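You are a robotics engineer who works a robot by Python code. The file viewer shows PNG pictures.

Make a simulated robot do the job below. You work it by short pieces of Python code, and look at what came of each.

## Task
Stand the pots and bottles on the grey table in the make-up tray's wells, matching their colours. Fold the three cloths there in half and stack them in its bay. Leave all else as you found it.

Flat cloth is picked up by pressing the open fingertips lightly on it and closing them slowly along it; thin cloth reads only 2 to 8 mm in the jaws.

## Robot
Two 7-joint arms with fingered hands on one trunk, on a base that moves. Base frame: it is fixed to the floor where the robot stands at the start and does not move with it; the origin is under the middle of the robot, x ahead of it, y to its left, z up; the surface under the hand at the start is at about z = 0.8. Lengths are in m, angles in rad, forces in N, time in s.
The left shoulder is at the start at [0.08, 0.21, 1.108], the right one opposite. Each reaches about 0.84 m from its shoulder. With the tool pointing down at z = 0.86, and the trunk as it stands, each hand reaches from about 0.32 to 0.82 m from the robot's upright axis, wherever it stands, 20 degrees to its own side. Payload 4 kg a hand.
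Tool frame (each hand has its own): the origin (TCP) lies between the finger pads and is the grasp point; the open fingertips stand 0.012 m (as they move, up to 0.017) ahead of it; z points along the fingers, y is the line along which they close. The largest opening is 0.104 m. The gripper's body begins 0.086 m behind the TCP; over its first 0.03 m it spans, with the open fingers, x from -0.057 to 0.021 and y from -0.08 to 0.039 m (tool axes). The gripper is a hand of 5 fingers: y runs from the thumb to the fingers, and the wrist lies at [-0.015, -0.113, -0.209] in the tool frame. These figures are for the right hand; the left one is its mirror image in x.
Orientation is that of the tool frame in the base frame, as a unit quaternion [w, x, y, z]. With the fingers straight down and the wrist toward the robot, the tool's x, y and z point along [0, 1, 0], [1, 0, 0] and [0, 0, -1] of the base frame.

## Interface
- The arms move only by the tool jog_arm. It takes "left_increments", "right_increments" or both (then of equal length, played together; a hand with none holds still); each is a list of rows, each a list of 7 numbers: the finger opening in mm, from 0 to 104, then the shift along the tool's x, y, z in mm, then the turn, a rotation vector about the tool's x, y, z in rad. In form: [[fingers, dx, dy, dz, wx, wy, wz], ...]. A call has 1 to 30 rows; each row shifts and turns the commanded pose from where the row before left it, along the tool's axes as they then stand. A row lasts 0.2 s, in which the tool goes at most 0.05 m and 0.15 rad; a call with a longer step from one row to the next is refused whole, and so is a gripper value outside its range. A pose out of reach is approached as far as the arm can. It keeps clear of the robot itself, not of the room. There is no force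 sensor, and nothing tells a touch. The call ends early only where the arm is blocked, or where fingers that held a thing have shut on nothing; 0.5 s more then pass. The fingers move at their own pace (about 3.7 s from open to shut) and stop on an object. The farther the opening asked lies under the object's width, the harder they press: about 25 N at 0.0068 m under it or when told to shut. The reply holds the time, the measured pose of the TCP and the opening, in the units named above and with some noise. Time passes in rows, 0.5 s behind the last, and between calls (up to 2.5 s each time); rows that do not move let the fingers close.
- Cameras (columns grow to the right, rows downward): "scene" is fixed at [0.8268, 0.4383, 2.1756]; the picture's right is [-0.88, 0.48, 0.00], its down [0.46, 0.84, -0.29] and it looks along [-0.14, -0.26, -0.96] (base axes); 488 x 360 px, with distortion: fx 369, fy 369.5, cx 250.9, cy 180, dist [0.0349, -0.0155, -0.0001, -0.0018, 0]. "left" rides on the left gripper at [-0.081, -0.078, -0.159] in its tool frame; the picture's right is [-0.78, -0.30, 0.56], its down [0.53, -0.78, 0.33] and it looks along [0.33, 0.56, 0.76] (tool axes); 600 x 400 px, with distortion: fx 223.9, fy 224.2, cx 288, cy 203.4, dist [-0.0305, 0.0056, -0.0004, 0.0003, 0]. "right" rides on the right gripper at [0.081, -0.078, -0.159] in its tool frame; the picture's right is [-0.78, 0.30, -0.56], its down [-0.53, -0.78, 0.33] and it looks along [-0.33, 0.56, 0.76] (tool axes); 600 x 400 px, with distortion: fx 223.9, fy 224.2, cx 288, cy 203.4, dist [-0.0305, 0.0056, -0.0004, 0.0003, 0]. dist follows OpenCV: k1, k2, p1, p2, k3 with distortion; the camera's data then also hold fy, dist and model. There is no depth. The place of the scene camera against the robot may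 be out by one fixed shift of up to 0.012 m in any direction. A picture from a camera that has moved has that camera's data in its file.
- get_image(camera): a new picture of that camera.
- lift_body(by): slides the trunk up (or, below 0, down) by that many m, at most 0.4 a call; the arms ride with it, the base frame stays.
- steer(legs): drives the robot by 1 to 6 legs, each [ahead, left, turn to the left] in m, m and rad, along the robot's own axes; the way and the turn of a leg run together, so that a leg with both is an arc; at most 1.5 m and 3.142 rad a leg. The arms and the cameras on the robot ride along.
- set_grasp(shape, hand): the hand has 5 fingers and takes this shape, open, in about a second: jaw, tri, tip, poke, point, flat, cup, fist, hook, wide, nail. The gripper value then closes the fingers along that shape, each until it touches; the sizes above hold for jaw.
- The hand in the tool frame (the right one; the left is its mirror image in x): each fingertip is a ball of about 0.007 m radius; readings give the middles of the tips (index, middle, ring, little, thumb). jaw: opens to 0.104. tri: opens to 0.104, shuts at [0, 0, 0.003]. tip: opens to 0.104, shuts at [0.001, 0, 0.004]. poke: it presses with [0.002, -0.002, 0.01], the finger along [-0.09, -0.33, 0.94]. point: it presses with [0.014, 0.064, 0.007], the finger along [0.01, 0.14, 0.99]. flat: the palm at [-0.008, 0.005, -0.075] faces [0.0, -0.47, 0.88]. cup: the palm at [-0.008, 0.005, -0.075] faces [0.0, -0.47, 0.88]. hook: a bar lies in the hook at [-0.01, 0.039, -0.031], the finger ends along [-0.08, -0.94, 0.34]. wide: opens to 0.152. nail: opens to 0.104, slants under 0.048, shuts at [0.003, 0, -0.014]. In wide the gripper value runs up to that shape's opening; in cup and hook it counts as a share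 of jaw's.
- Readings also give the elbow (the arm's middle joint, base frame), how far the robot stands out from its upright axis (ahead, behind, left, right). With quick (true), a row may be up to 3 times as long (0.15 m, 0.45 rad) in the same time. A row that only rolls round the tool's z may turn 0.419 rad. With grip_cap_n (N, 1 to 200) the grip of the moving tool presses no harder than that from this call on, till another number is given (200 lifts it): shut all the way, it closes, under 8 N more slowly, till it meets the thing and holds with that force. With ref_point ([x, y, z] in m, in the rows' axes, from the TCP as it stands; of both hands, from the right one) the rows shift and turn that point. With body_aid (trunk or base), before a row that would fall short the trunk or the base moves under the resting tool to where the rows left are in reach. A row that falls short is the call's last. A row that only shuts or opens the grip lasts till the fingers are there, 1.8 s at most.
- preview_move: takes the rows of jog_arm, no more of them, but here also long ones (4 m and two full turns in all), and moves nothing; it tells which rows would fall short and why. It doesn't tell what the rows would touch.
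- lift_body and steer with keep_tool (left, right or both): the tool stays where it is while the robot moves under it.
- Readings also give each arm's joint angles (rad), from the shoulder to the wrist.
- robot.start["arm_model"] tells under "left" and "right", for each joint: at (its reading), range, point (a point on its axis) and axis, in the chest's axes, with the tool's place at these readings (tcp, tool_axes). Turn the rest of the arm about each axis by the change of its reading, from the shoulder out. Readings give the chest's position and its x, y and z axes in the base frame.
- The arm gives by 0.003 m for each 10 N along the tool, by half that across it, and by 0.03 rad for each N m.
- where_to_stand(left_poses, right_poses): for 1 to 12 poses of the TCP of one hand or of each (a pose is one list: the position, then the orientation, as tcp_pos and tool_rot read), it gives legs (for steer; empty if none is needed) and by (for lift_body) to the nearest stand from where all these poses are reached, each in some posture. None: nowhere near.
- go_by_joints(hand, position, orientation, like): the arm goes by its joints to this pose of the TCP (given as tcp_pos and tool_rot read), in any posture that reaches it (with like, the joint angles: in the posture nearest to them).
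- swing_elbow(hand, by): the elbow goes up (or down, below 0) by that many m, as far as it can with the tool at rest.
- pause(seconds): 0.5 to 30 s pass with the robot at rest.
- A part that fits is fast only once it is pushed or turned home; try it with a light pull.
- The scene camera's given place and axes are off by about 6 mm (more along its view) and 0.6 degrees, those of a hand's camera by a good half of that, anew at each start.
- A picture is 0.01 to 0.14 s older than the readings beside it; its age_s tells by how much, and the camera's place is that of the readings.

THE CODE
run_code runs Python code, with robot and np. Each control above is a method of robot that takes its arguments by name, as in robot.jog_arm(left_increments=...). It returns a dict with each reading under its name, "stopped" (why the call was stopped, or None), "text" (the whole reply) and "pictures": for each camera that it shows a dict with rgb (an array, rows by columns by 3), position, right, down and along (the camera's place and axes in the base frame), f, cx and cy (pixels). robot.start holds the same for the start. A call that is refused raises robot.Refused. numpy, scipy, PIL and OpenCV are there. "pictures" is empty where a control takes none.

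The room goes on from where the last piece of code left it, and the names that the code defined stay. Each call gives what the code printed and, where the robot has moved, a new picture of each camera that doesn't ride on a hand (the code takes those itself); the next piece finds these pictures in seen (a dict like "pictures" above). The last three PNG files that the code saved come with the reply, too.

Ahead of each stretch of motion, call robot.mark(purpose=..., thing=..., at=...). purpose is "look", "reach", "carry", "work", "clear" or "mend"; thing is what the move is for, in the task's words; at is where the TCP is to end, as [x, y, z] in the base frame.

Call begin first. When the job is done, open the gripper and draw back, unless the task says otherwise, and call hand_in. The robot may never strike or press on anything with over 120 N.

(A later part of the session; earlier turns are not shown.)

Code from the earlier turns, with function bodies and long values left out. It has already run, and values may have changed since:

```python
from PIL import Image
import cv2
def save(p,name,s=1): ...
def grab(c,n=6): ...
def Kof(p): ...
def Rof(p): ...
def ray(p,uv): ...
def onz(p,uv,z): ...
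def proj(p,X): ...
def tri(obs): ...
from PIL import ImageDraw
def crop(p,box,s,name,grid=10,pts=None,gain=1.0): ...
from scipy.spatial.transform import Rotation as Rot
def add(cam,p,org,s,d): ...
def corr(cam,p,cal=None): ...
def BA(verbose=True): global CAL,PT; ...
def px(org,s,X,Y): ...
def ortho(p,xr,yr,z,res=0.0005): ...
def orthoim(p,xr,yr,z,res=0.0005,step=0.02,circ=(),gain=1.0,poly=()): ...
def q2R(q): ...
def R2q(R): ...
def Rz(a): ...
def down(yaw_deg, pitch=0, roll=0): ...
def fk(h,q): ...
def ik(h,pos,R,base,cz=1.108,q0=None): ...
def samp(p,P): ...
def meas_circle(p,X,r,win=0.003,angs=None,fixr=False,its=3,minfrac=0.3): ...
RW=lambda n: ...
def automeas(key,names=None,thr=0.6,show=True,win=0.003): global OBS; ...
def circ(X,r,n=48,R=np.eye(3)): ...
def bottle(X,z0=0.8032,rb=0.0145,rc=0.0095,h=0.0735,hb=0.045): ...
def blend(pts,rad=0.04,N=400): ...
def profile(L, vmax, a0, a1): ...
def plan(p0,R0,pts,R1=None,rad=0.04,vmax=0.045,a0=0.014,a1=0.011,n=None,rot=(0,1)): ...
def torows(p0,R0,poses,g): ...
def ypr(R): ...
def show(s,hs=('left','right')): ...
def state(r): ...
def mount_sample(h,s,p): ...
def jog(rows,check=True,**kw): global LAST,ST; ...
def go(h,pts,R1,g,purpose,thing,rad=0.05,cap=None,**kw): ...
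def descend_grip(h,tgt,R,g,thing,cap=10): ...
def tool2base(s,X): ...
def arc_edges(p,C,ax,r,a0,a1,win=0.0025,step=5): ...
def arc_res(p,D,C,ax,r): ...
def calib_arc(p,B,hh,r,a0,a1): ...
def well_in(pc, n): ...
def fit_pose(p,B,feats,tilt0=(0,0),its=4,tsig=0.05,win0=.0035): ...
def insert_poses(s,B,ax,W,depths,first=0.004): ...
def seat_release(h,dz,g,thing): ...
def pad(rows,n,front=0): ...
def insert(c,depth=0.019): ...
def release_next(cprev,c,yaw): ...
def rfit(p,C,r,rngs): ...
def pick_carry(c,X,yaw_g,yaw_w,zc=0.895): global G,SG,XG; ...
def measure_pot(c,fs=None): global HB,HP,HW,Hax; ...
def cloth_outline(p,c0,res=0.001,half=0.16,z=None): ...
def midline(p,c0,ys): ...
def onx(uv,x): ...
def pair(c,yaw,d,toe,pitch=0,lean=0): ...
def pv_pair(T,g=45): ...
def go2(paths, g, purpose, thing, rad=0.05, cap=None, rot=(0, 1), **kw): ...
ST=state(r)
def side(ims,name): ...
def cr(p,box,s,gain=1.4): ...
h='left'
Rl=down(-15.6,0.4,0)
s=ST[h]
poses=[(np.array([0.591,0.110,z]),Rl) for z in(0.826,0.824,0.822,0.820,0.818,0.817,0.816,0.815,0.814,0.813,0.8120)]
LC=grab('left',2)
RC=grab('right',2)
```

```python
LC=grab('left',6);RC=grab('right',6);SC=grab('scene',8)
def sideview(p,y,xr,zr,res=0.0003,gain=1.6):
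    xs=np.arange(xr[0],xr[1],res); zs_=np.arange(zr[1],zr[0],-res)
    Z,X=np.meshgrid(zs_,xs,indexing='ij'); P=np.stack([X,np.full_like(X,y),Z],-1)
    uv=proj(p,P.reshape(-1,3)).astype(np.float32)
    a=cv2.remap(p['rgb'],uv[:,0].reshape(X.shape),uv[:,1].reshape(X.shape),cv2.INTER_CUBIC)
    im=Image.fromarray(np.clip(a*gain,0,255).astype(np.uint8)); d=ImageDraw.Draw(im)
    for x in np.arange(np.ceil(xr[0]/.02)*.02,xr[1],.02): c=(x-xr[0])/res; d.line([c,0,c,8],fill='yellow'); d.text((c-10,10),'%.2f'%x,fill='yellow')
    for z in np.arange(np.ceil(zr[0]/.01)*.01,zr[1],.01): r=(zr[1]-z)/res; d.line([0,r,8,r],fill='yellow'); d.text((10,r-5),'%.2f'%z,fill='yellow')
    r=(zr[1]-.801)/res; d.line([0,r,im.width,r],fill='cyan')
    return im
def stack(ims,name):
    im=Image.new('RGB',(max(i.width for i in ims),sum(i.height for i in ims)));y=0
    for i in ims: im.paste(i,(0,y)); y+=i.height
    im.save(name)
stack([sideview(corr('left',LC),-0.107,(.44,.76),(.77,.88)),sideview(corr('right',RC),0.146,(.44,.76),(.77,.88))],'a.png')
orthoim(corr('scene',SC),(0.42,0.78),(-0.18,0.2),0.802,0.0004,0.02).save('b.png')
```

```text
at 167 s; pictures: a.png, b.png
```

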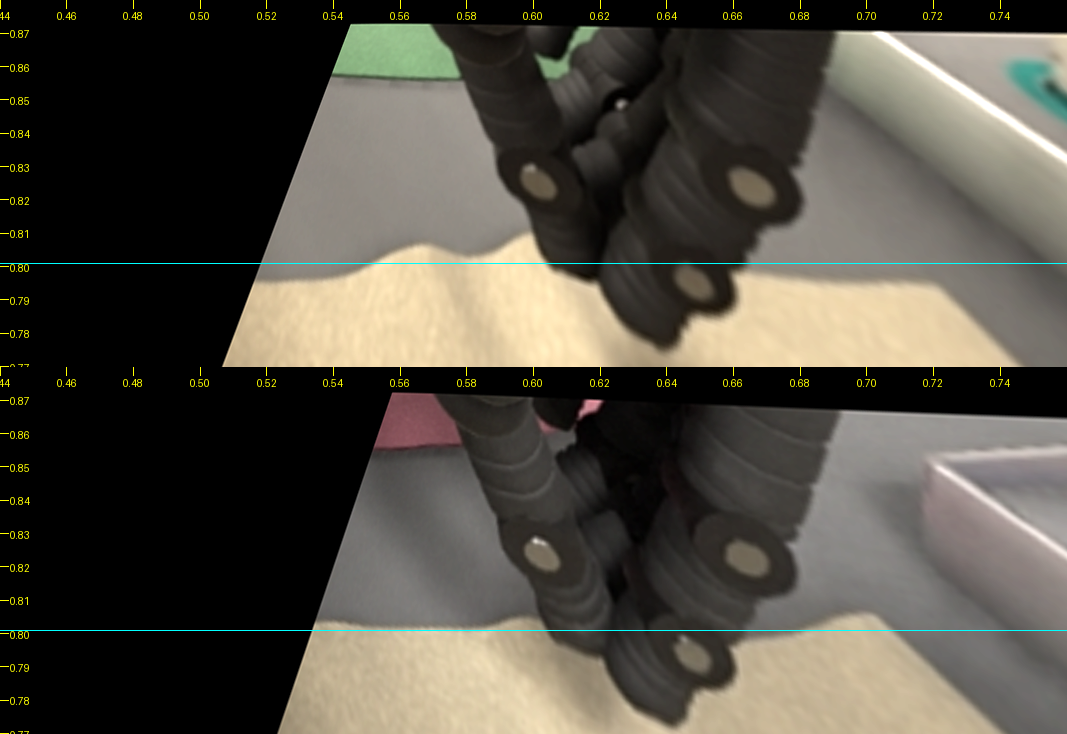

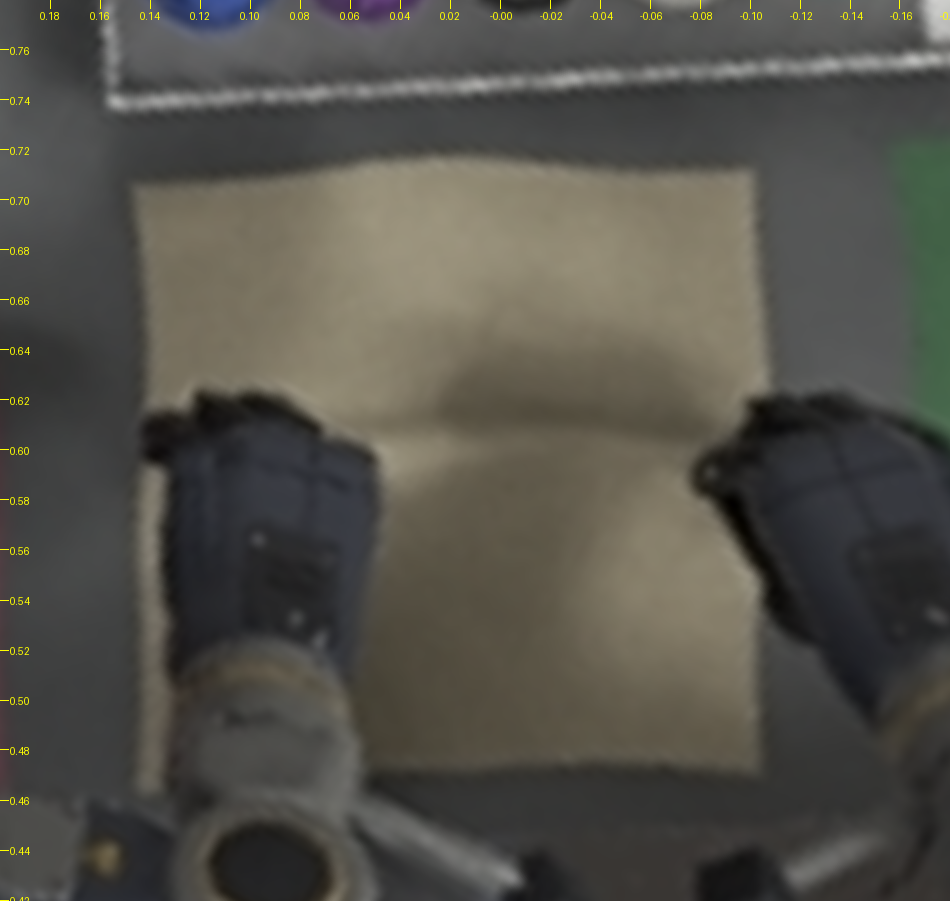

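```python
T={'left':(np.array([0.589,0.108,0.8107]),down(-15.6,0.6)),'right':(np.array([0.592,-0.072,0.8105]),down(14.5,0.6))}
zsq=[0.849,0.845,0.840,0.835,0.830,0.826,0.823,0.820,0.817,0.815,0.813,0.8117,None]
rows={}
for h in T:
    s=ST[h]; poses=[(np.r_[T[h][0][:2],z if z else T[h][0][2]],T[h][1]) for z in zsq]
    rows[h]=torows(s['p'],s['R'],poses,60)
robot.mark(purpose='mend',thing='beige cloth',at=list(map(float,T['right'][0])))
jog(rows,grip_cap_n=200); show(ST)
film=[(robot.get_image(camera='right')['pictures']['right'],robot.get_image(camera='left')['pictures']['left'])]
robot.mark(purpose='work',thing='beige cloth',at=list(map(float,T['right'][0])))
try: jog({h:[[0,0,0,0.3,0,0,0]] for h in T},check=False)
except RuntimeError: pass
show(ST)
for i in range(7):
    film.append((robot.get_image(camera='right')['pictures']['right'],robot.get_image(camera='left')['pictures']['left']))
def filmstrip(film,name):
    tiles=[]
    for a,b in film:
        t=Image.new('RGB',(760,240)); t.paste(cr(a,(10,0,200,120),2),(0,0)); t.paste(cr(b,(390,0,580,120),2),(380,0)); tiles.append(t)
    im=Image.new('RGB',(1520,240*((len(tiles)+1)//2)))
    for i,t in enumerate(tiles): im.paste(t,(760*(i%2),240*(i//2)))
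    im.save(name)
filmstrip(film,'a.png')
print([(a['position'][2].round(4),b['position'][2].round(4)) for a,b in film])
```

```text
left p [0.5895 0.1077 0.8126] ypr [-15.53   0.59  -0.16] w 60.5 el [0.5071, 0.446, 0.955] q [ 0.67  1.02 -1.8   2.26  0.37 -1.57  1.27] 
   tips [[-5.4, 36.6, 4.0], [11.5, 36.9, 4.8], [27.1, 38.3, 0.1], [44.2, 40.2, -12.6], [-0.2, -37.7, 2.5]]
right p [ 0.5924 -0.0717  0.8121] ypr [14.54  0.39 -0.13] w 58.9 el [0.428, -0.41, 1.007] q [ 1.1   1.2  -1.95  2.36  0.45 -1.29  1.16] 
   tips [[5.9, 37.5, 4.2], [-10.8, 37.3, 3.6], [-28.5, 37.7, -0.5], [-43.8, 38.3, -12.5], [-0.7, -37.9, 3.3]]
t 170.3 base [0.2387 0.0595 0.002 ]
left p [0.5896 0.1079 0.8115] ypr [-15.53   0.69  -0.23] w 11.6 el [0.506, 0.447, 0.954] q [ 0.68  1.02 -1.81  2.26  0.36 -1.57  1.27] 
   tips [[-11.1, 5.0, 2.9], [10.4, 11.0, 0.6], [27.5, 9.0, -0.2], [41.9, 11.1, -11.9], [0.8, -2.1, -3.2]]
right p [ 0.5925 -0.0719  0.8114] ypr [14.54  0.48 -0.06] w 20.5 el [0.427, -0.41, 1.007] q [ 1.1   1.2  -1.96  2.36  0.45 -1.28  1.16] 
   tips [[6.6, 12.3, 3.0], [-11.2, 19.7, 1.4], [-27.7, 17.9, 0.5], [-43.7, 18.8, -11.7], [1.7, 0.1, -3.2]]
t 173.0 base [0.2388 0.0595 0.002 ]
[(np.float64(0.9705), np.float64(0.9687)), (np.float64(0.9697), np.float64(0.9683)), (np.float64(0.9702), np.float64(0.9686)), (np.float64(0.9713), np.float64(0.9688)), (np.float64(0.9714), np.float64(0.9688)), (np.float64(0.9693), np.float64(0.9687)), (np.float64(0.9697), np.float64(0.9685)), (np.float64(0.9705), np.float64(0.9686))]
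at 176 s; pictures: scene, a.png
```

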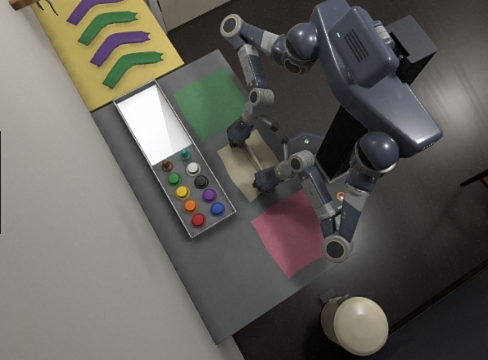

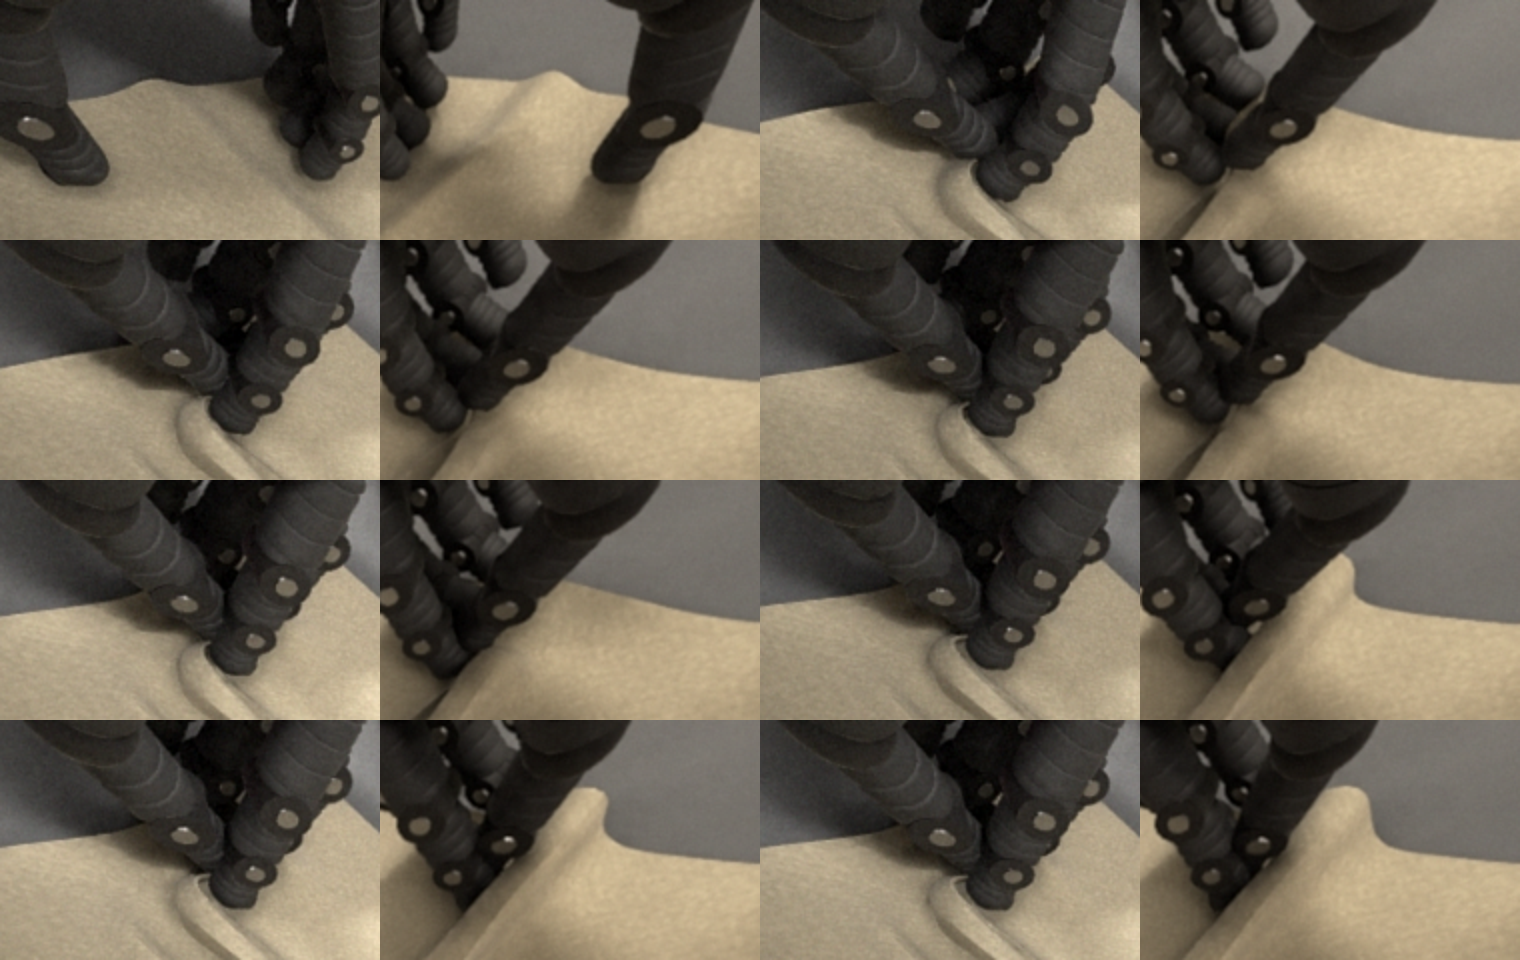

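```python
LC=grab('left',4);RC=grab('right',4);SC=grab('scene',6)
save(LC,'a.png',2);save(RC,'b.png',2)
orthoim(corr('scene',SC),(0.42,0.78),(-0.18,0.2),0.802,0.0004,0.02).save('c.png')
```

```text
at 176 s; pictures: a.png, b.png, c.png
```

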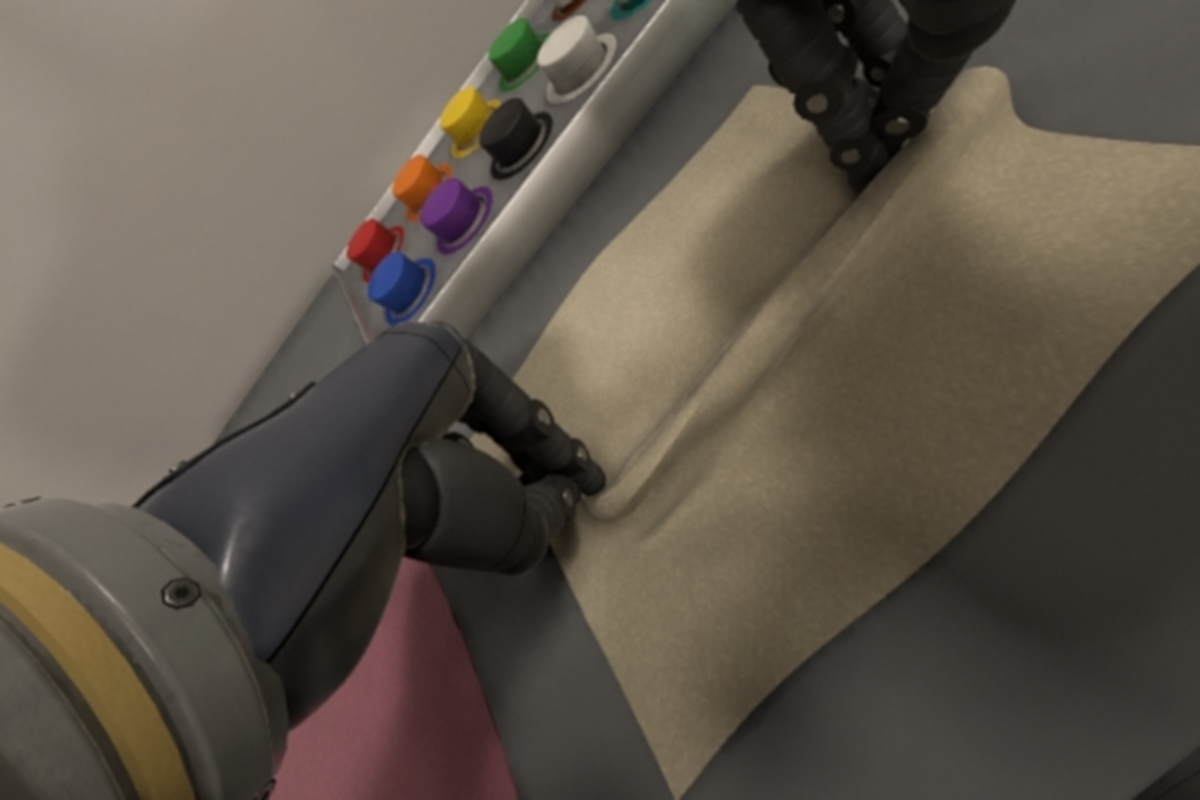

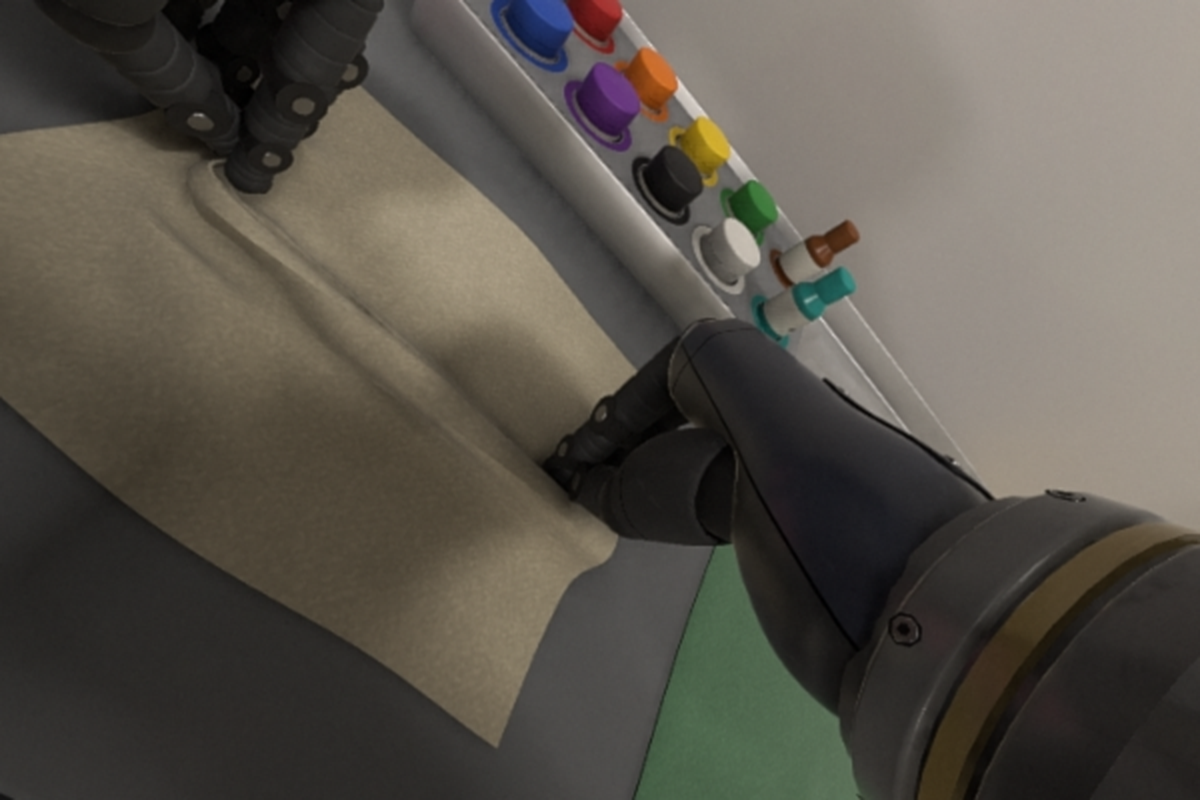

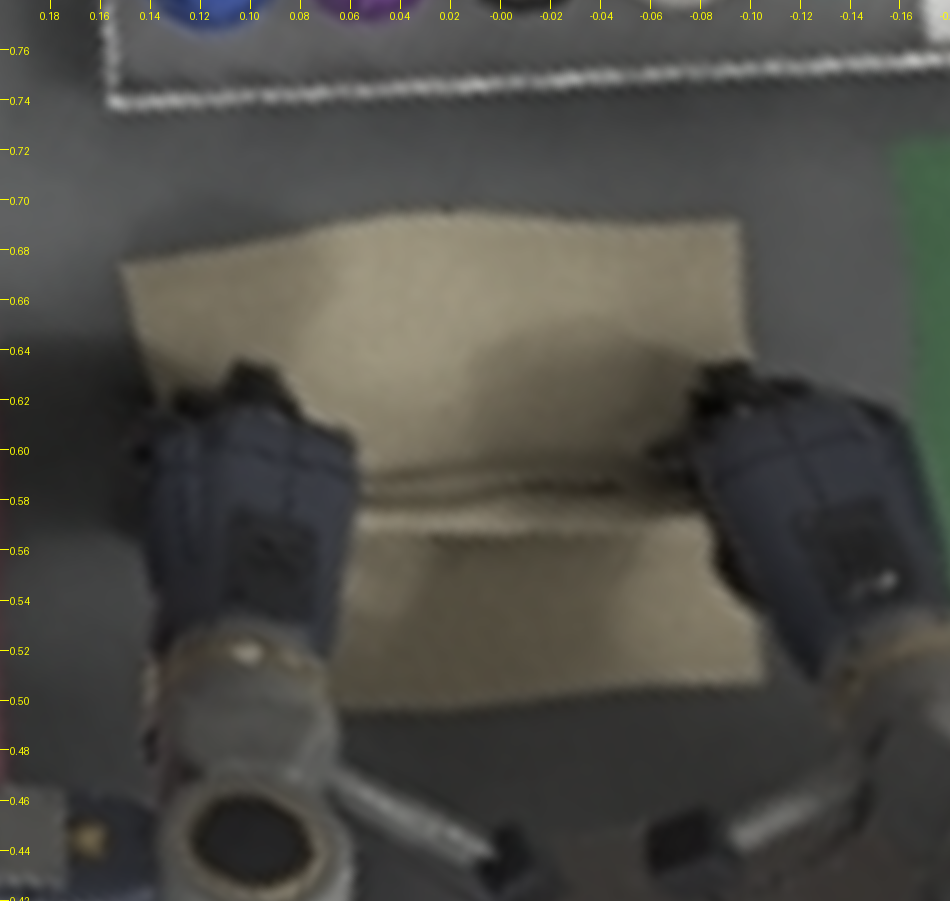

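```python
robot.mark(purpose='mend',thing='beige cloth',at=[0.592,-0.072,0.836])
try: jog({h:[[0,0,0,-d,0,0,0] for d in(5,8,8,5)] for h in('left','right')})
except RuntimeError as e: pass
show(ST)
LC=grab('left',3);RC=grab('right',3)
save(LC,'a.png',2);save(RC,'b.png',2)
```

```text
left p [0.5896 0.1076 0.8368] ypr [-15.6    0.66  -0.07] w 0.0 el [0.516, 0.44, 0.959] q [ 0.63  1.04 -1.69  2.29  0.45 -1.65  1.25] 
   tips [[-6.2, 0.1, 3.0], [11.4, 10.8, 3.9], [28.3, 1.0, 0.8], [42.0, 1.8, -12.4], [3.8, 3.3, -1.8]]
right p [ 0.592  -0.0719  0.8362] ypr [14.54  0.64 -0.08] w 0.0 el [0.434, -0.41, 1.016] q [ 1.08  1.24 -1.84  2.4   0.56 -1.35  1.14] 
   tips [[7.1, -1.0, 3.0], [-11.8, 7.4, 4.0], [-28.0, 1.9, 0.4], [-42.1, 3.7, -11.8], [-2.5, 4.5, -0.6]]
t 177.1 base [0.2387 0.0595 0.002 ]
at 177 s; pictures: scene, a.png, b.png
```

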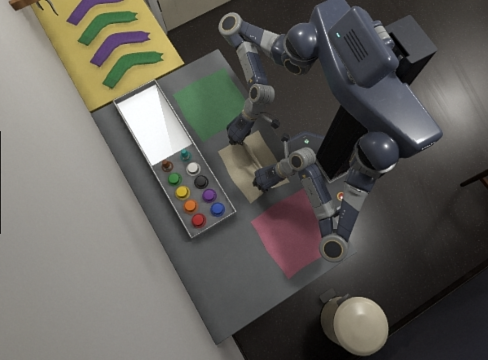

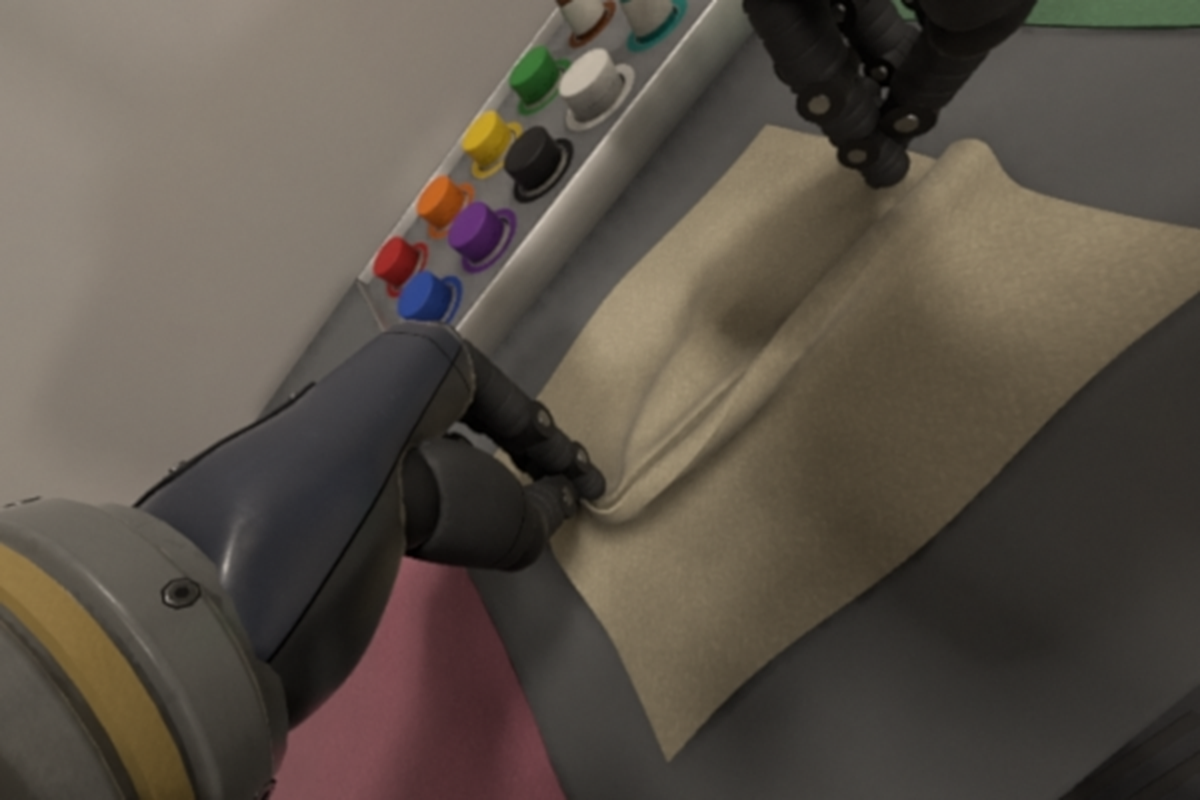

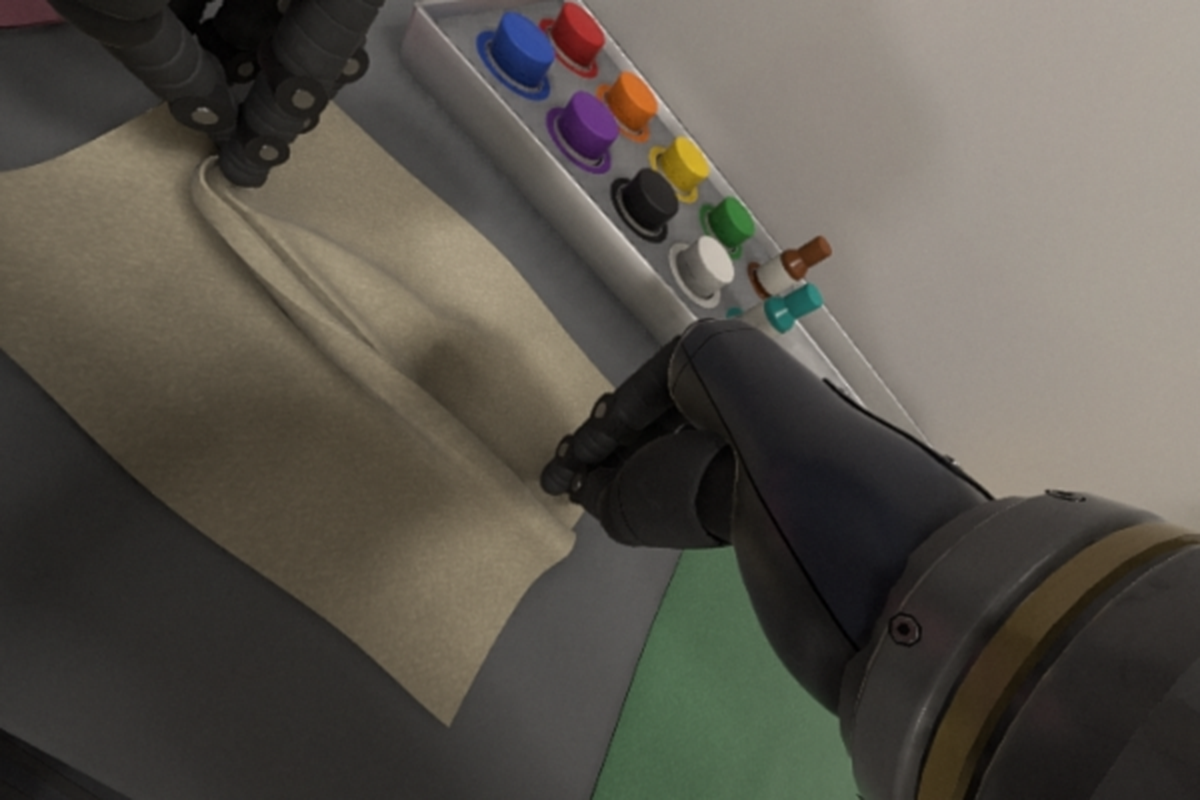

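```python
SC=grab('scene',6)
stack([sideview(corr('left',LC),-0.101,(.46,.74),(.77,.88))],'a.png')
side([orthoim(corr('right',RC),(0.44,0.74),(-0.14,0.18),0.802,0.0005,0.02,gain=1.5),orthoim(corr('scene',SC),(0.44,0.74),(-0.14,0.18),0.802,0.0005,0.02)],'b.png')
```

```text
at 177 s; pictures: a.png, b.png
```

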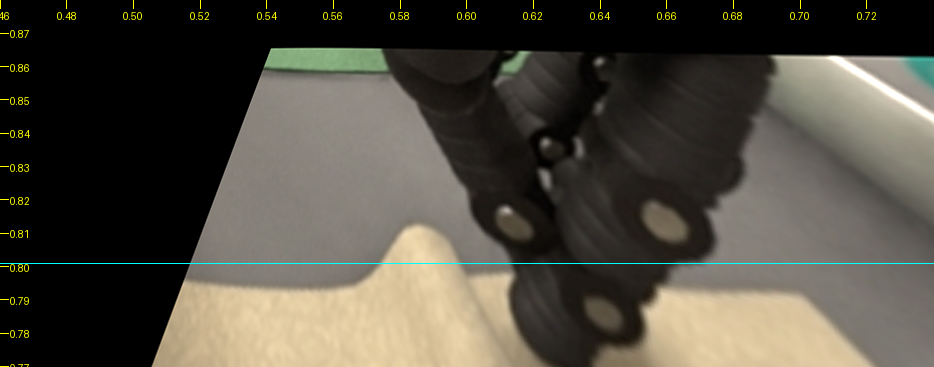

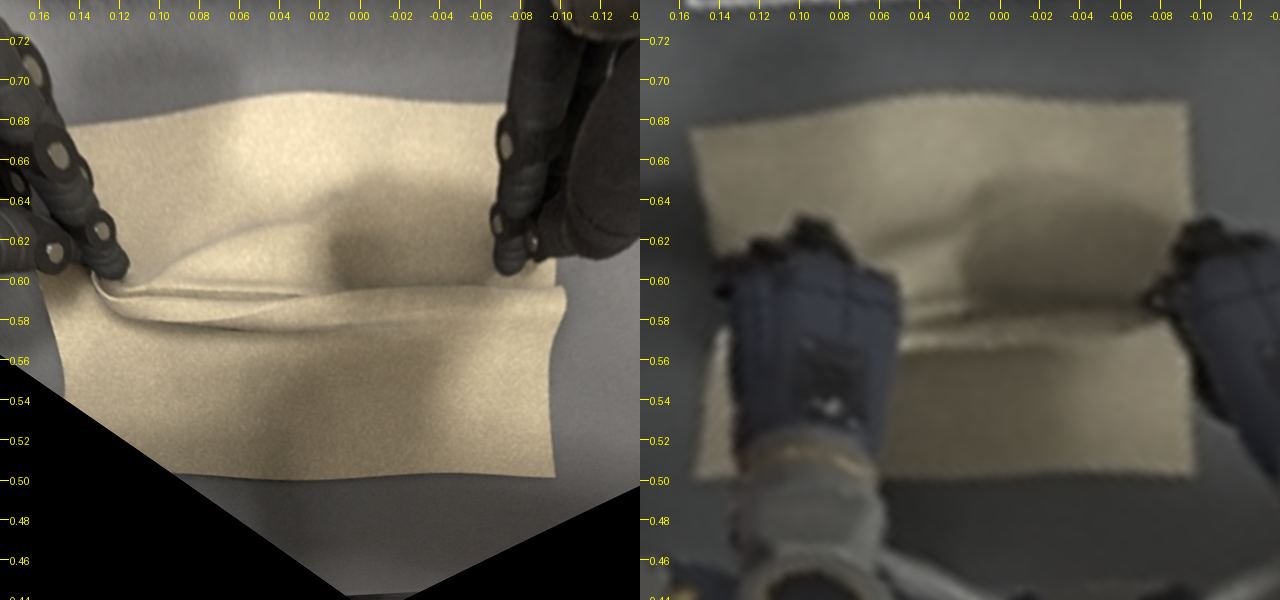

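```python
PIT=0.8
ZC={'left':0.8127,'right':0.8124}
T={'left':(np.array([0.589,0.108,ZC['left']-.0015]),down(-15.5,PIT)),'right':(np.array([0.582,-0.068,ZC['right']-.0015]),down(14.5,PIT))}
rows={}
zsq=[0.837,0.837,0.837,0.837,0.836,0.833,0.828,0.823,0.819,0.816,0.8135,0.812,None]
for h in T:
    s=ST[h]; poses=[(np.r_[s['p'][:2]+(T[h][0][:2]-s['p'][:2])*min(1,(i+1)/4),z if z else T[h][0][2]],T[h][1]) for i,z in enumerate(zsq)]
    rows[h]=torows(s['p'],s['R'],poses,36 if h=='right' else 0)
robot.mark(purpose='mend',thing='beige cloth',at=list(map(float,T['right'][0])))
try:
    jog(rows); show(ST)
    jog({'left':[[74,0,0,0,0,0,0]]*2,'right':[[98,0,0,0,0,0,0]]*2}); show(ST)
except RuntimeError: pass
LC=grab('left',3);RC=grab('right',3);SC=grab('scene',6)
side([cr(RC,(0,0,400,400),1.9),cr(LC,(200,0,600,400),1.9)],'a.png')
side([orthoim(corr('right',RC),(0.44,0.74),(-0.14,0.18),0.802,0.0005,0.02,gain=1.5),orthoim(corr('scene',SC),(0.44,0.74),(-0.14,0.18),0.802,0.0005,0.02)],'b.png')
```

```text
left p [0.5893 0.1077 0.8149] ypr [-15.53   0.85  -0.21] w 0.0 el [0.507, 0.447, 0.956] q [ 0.67  1.02 -1.8   2.27  0.36 -1.57  1.27] 
   tips [[-6.2, 0.1, 3.0], [11.1, 11.8, 4.1], [28.3, 1.0, 0.8], [42.0, 1.8, -12.4], [3.8, 3.3, -1.8]]
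right p [ 0.5816 -0.0677  0.8128] ypr [1.454e+01 5.700e-01 1.000e-02] w 35.9 el [0.429, -0.408, 1.004] q [ 1.09  1.19 -1.98  2.39  0.41 -1.32  1.19] 
   tips [[5.9, 24.5, 4.6], [-10.7, 24.8, 4.1], [-28.3, 24.6, 0.2], [-42.0, 26.6, -12.7], [0.3, -25.8, 2.6]]
t 179.9 base [0.2387 0.0595 0.002 ]
left p [0.5882 0.1082 0.8123] ypr [-15.59   0.53  -0.26] w 43.5 el [0.506, 0.447, 0.955] q [ 0.68  1.02 -1.81  2.26  0.36 -1.57  1.27] 
   tips [[-6.1, 25.8, 2.6], [11.3, 30.7, 4.1], [27.2, 23.6, 0.2], [41.4, 26.0, -12.7], [0.2, -26.8, 2.5]]
right p [ 0.5819 -0.0678  0.8121] ypr [14.54  0.39 -0.13] w 92.3 el [0.429, -0.408, 1.005] q [ 1.09  1.19 -1.98  2.39  0.42 -1.32  1.19] 
   tips [[6.0, 47.6, 5.0], [-11.0, 54.6, 4.3], [-27.1, 48.0, -0.2], [-42.3, 48.5, -13.6], [0.1, -53.4, 2.8]]
t 182.2 base [0.2387 0.0595 0.002 ]
at 182 s; pictures: scene, a.png, b.png
```

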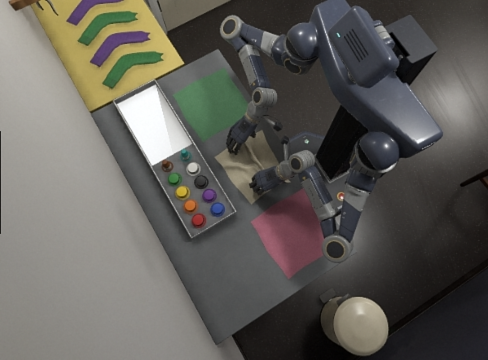

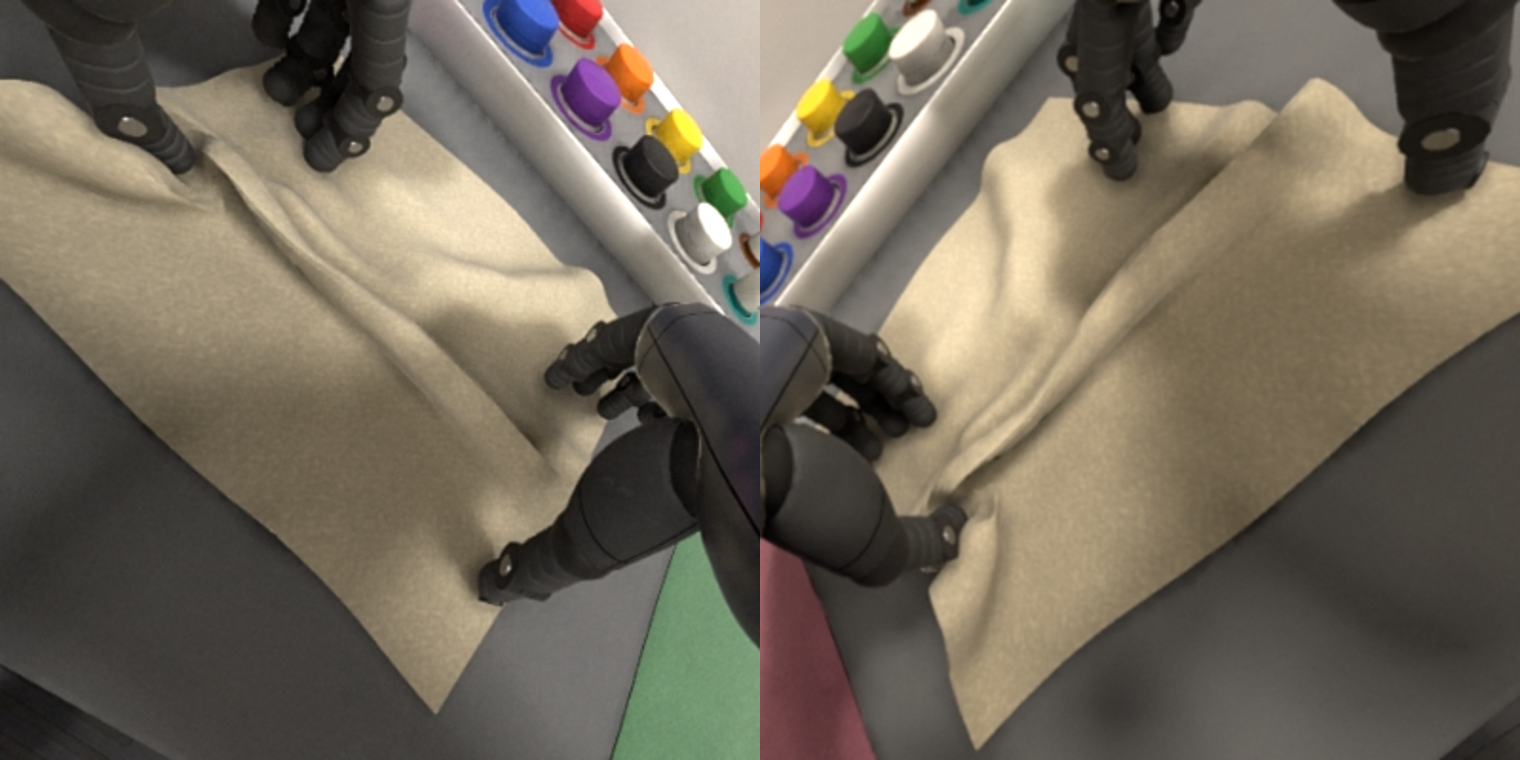

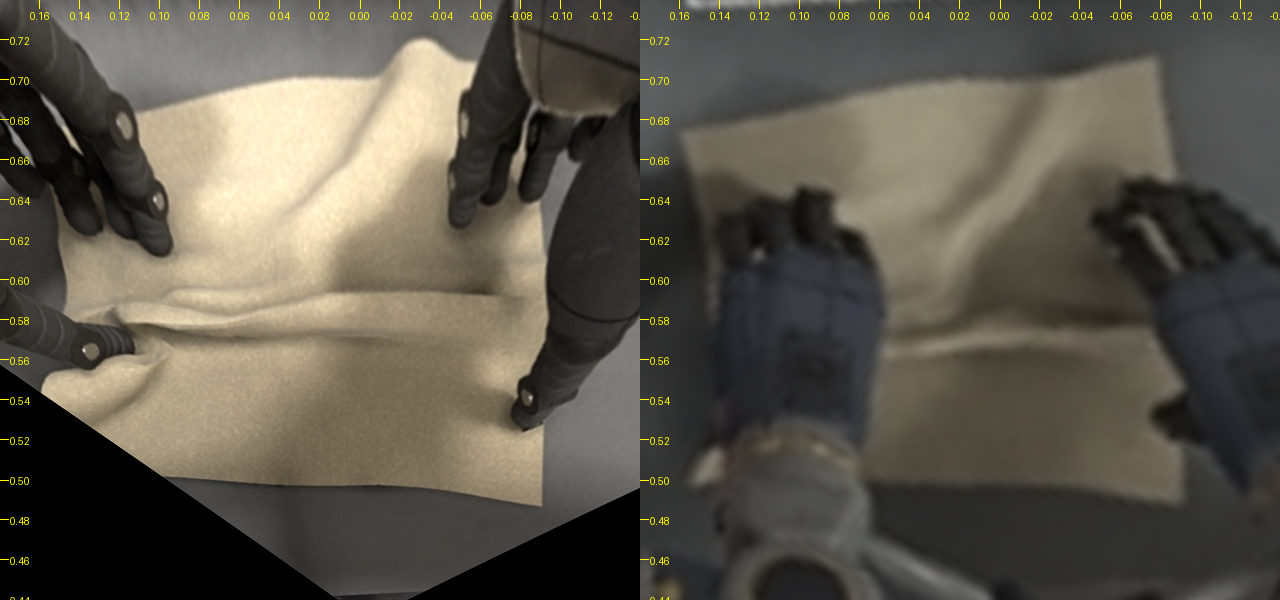

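```python
def look(name=('a.png','b.png'),xr=(0.42,0.76),yr=(-0.14,0.18),z=0.802):
    global LC,RC,SC
    LC=grab('left',3);RC=grab('right',3);SC=grab('scene',5)
    side([cr(RC,(0,0,400,400),1.9),cr(LC,(200,0,600,400),1.9)],name[0])
    side([orthoim(corr('right',RC),xr,yr,z,0.00064,0.02,gain=1.4),orthoim(corr('left',LC),xr,yr,z,0.00064,0.02,gain=1.4),orthoim(corr('scene',SC),xr,yr,z,0.00064,0.02)],name[1])
look()
```

```text
at 182 s; pictures: a.png, b.png
```

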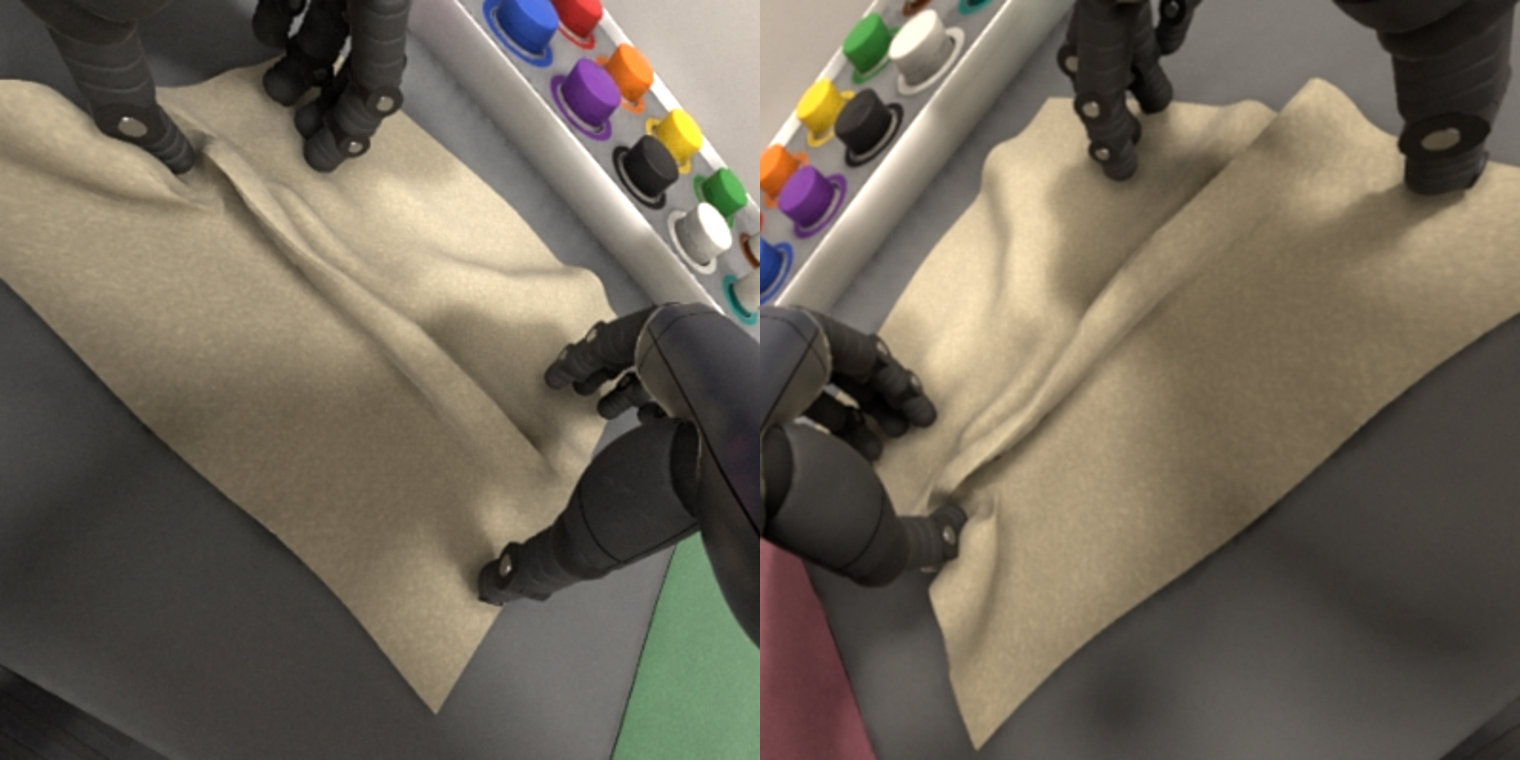

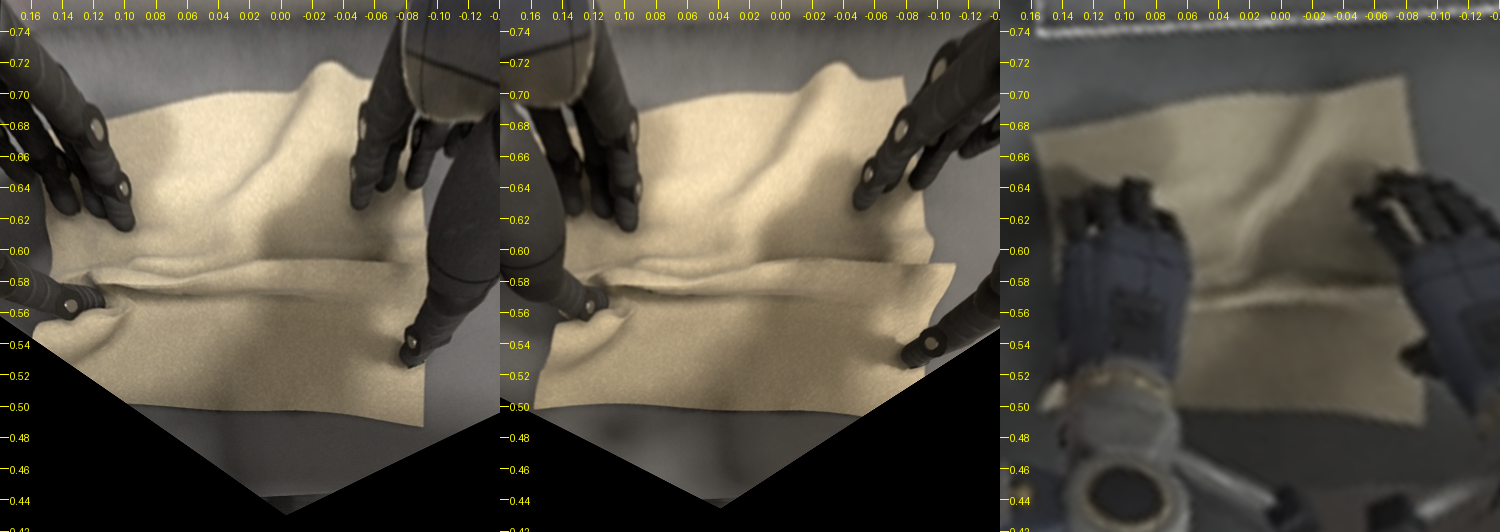

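```python
def stroke_rows(h,dp,pitch,n_rot=3,n_drag=6,lift=0.02,g=None):
    s=ST[h]; F=s['tips'][:2].mean(0); Fw=tool2base(s,F); y0,p0,_=ypr(s['R']); poses=[]
    for u in np.arange(1,n_rot+1)/n_rot:
        R=s['R']@Rot.from_rotvec([-np.radians(pitch-p0)*u,0,0]).as_matrix(); poses.append((Fw-R@F,R))
    for u in profile(1,1/(n_drag-1.2),.1,.1): poses.append((Fw+np.r_[dp,0]*u-R@F,R))
    print(h,ypr(R).round(1),len(poses))
    for u in(.3,.7,1): poses.append((Fw+np.r_[dp,0]+[0,0,lift*u]-R@F,R))
    return torows(s['p'],s['R'],poses,g or round(s['w']*1000))
rows={'left':stroke_rows('left',[0.057,-0.008],-12,g=44),'right':stroke_rows('right',[0.028,-0.018],-8,g=90)}
robot.mark(purpose='mend',thing='beige cloth',at=[0.62,-0.085,0.84])
try: jog(rows)
except RuntimeError: pass
show(ST); look()
```

```text
left [-15.7 -12.   -0.3] 9
right [14.5 -8.  -0.1] 9
STOPPED stopped in row 7 (right hand): the held thing left the tool; the commanded pose is now the measured one
t: 184.5
left_tcp_pos: [0.6262, 0.1031, 0.8186]
left_tool_rot: [-0.081, 0.792, 0.602, -0.062]
left_width: 0.0443
left_shape: jaw
left_fingertips: [[-0.006, 0.0307, 0.0041], [0.0105, 0.0289, 0.0033], [0.0281, 0.0289, 0.0], [0.0417, 0.0321, -0.0117], [0.001, -0.0301, 0.0034]]
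left_joint angles: [0.545, 1.089, -1.525, 2.016, 0.745, -1.609, 1.082]
left_elbow: [0.534, 0.425, 0.968]
right_tcp_pos: [0.6008, -0.0794, 0.8194]
right_tool_rot: [-0.039, 0.61, 0.79, -0.053]
right_width: 0.0883
right_shape: jaw
right_fingertips: [[0.0057, 0.0516, 0.0043], [-0.0122, 0.0507, 0.0035], [-0.0284, 0.052, -0.0004], [-0.0432, 0.0492, -0.0153], [0.0001, -0.0534, 0.0028]]
right_joint angles: [1.026, 1.26, -1.773, 2.269, 0.761, -1.353, 1.044]
right_elbow: [0.448, -0.405, 1.02]
left joints allow a turn about the tool's z of: [3.84, -2.269]
right joints allow a turn about the tool's z of: [1.745, -4.014]
trunk travel left (down, up): [-0.483, 0.357]
robot x, y, heading: [0.2387, 0.0595, 0.002]
stands out: [0.46, 0.27, 0.43, 0.53]
chest position: [0.2384, 0.0604, 1.1081]
chest axes: [[1.0, -0.0017, -0.0015], [0.0017, 1.0, 0.0004], [0.0015, -0.0004, 1.0]]
stopped in row 7 (right hand): the held thing left the tool; the commanded pose is now the measured one
left p [0.6262 0.1031 0.8186] ypr [-15.53 -11.71  -0.04] w 44.3 el [0.534, 0.425, 0.968] q [ 0.55  1.09 -1.52  2.02  0.74 -1.61  1.08] 
   tips [[-6.0, 30.7, 4.1], [10.5, 28.9, 3.3], [28.1, 28.9, 0.0], [41.7, 32.1, -11.7], [1.0, -30.1, 3.4]]
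right p [ 0.6008 -0.0794  0.8194] ypr [14.64 -7.54 -0.18] w 88.3 el [0.448, -0.405, 1.02] q [ 1.03  1.26 -1.77  2.27  0.76 -1.35  1.04] 
   tips [[5.7, 51.6, 4.3], [-12.2, 50.7, 3.5], [-28.4, 52.0, -0.4], [-43.2, 49.2, -15.3], [0.1, -53.4, 2.8]]
t 184.5 base [0.2387 0.0595 0.002 ]
at 184 s; pictures: scene, a.png, b.png
```

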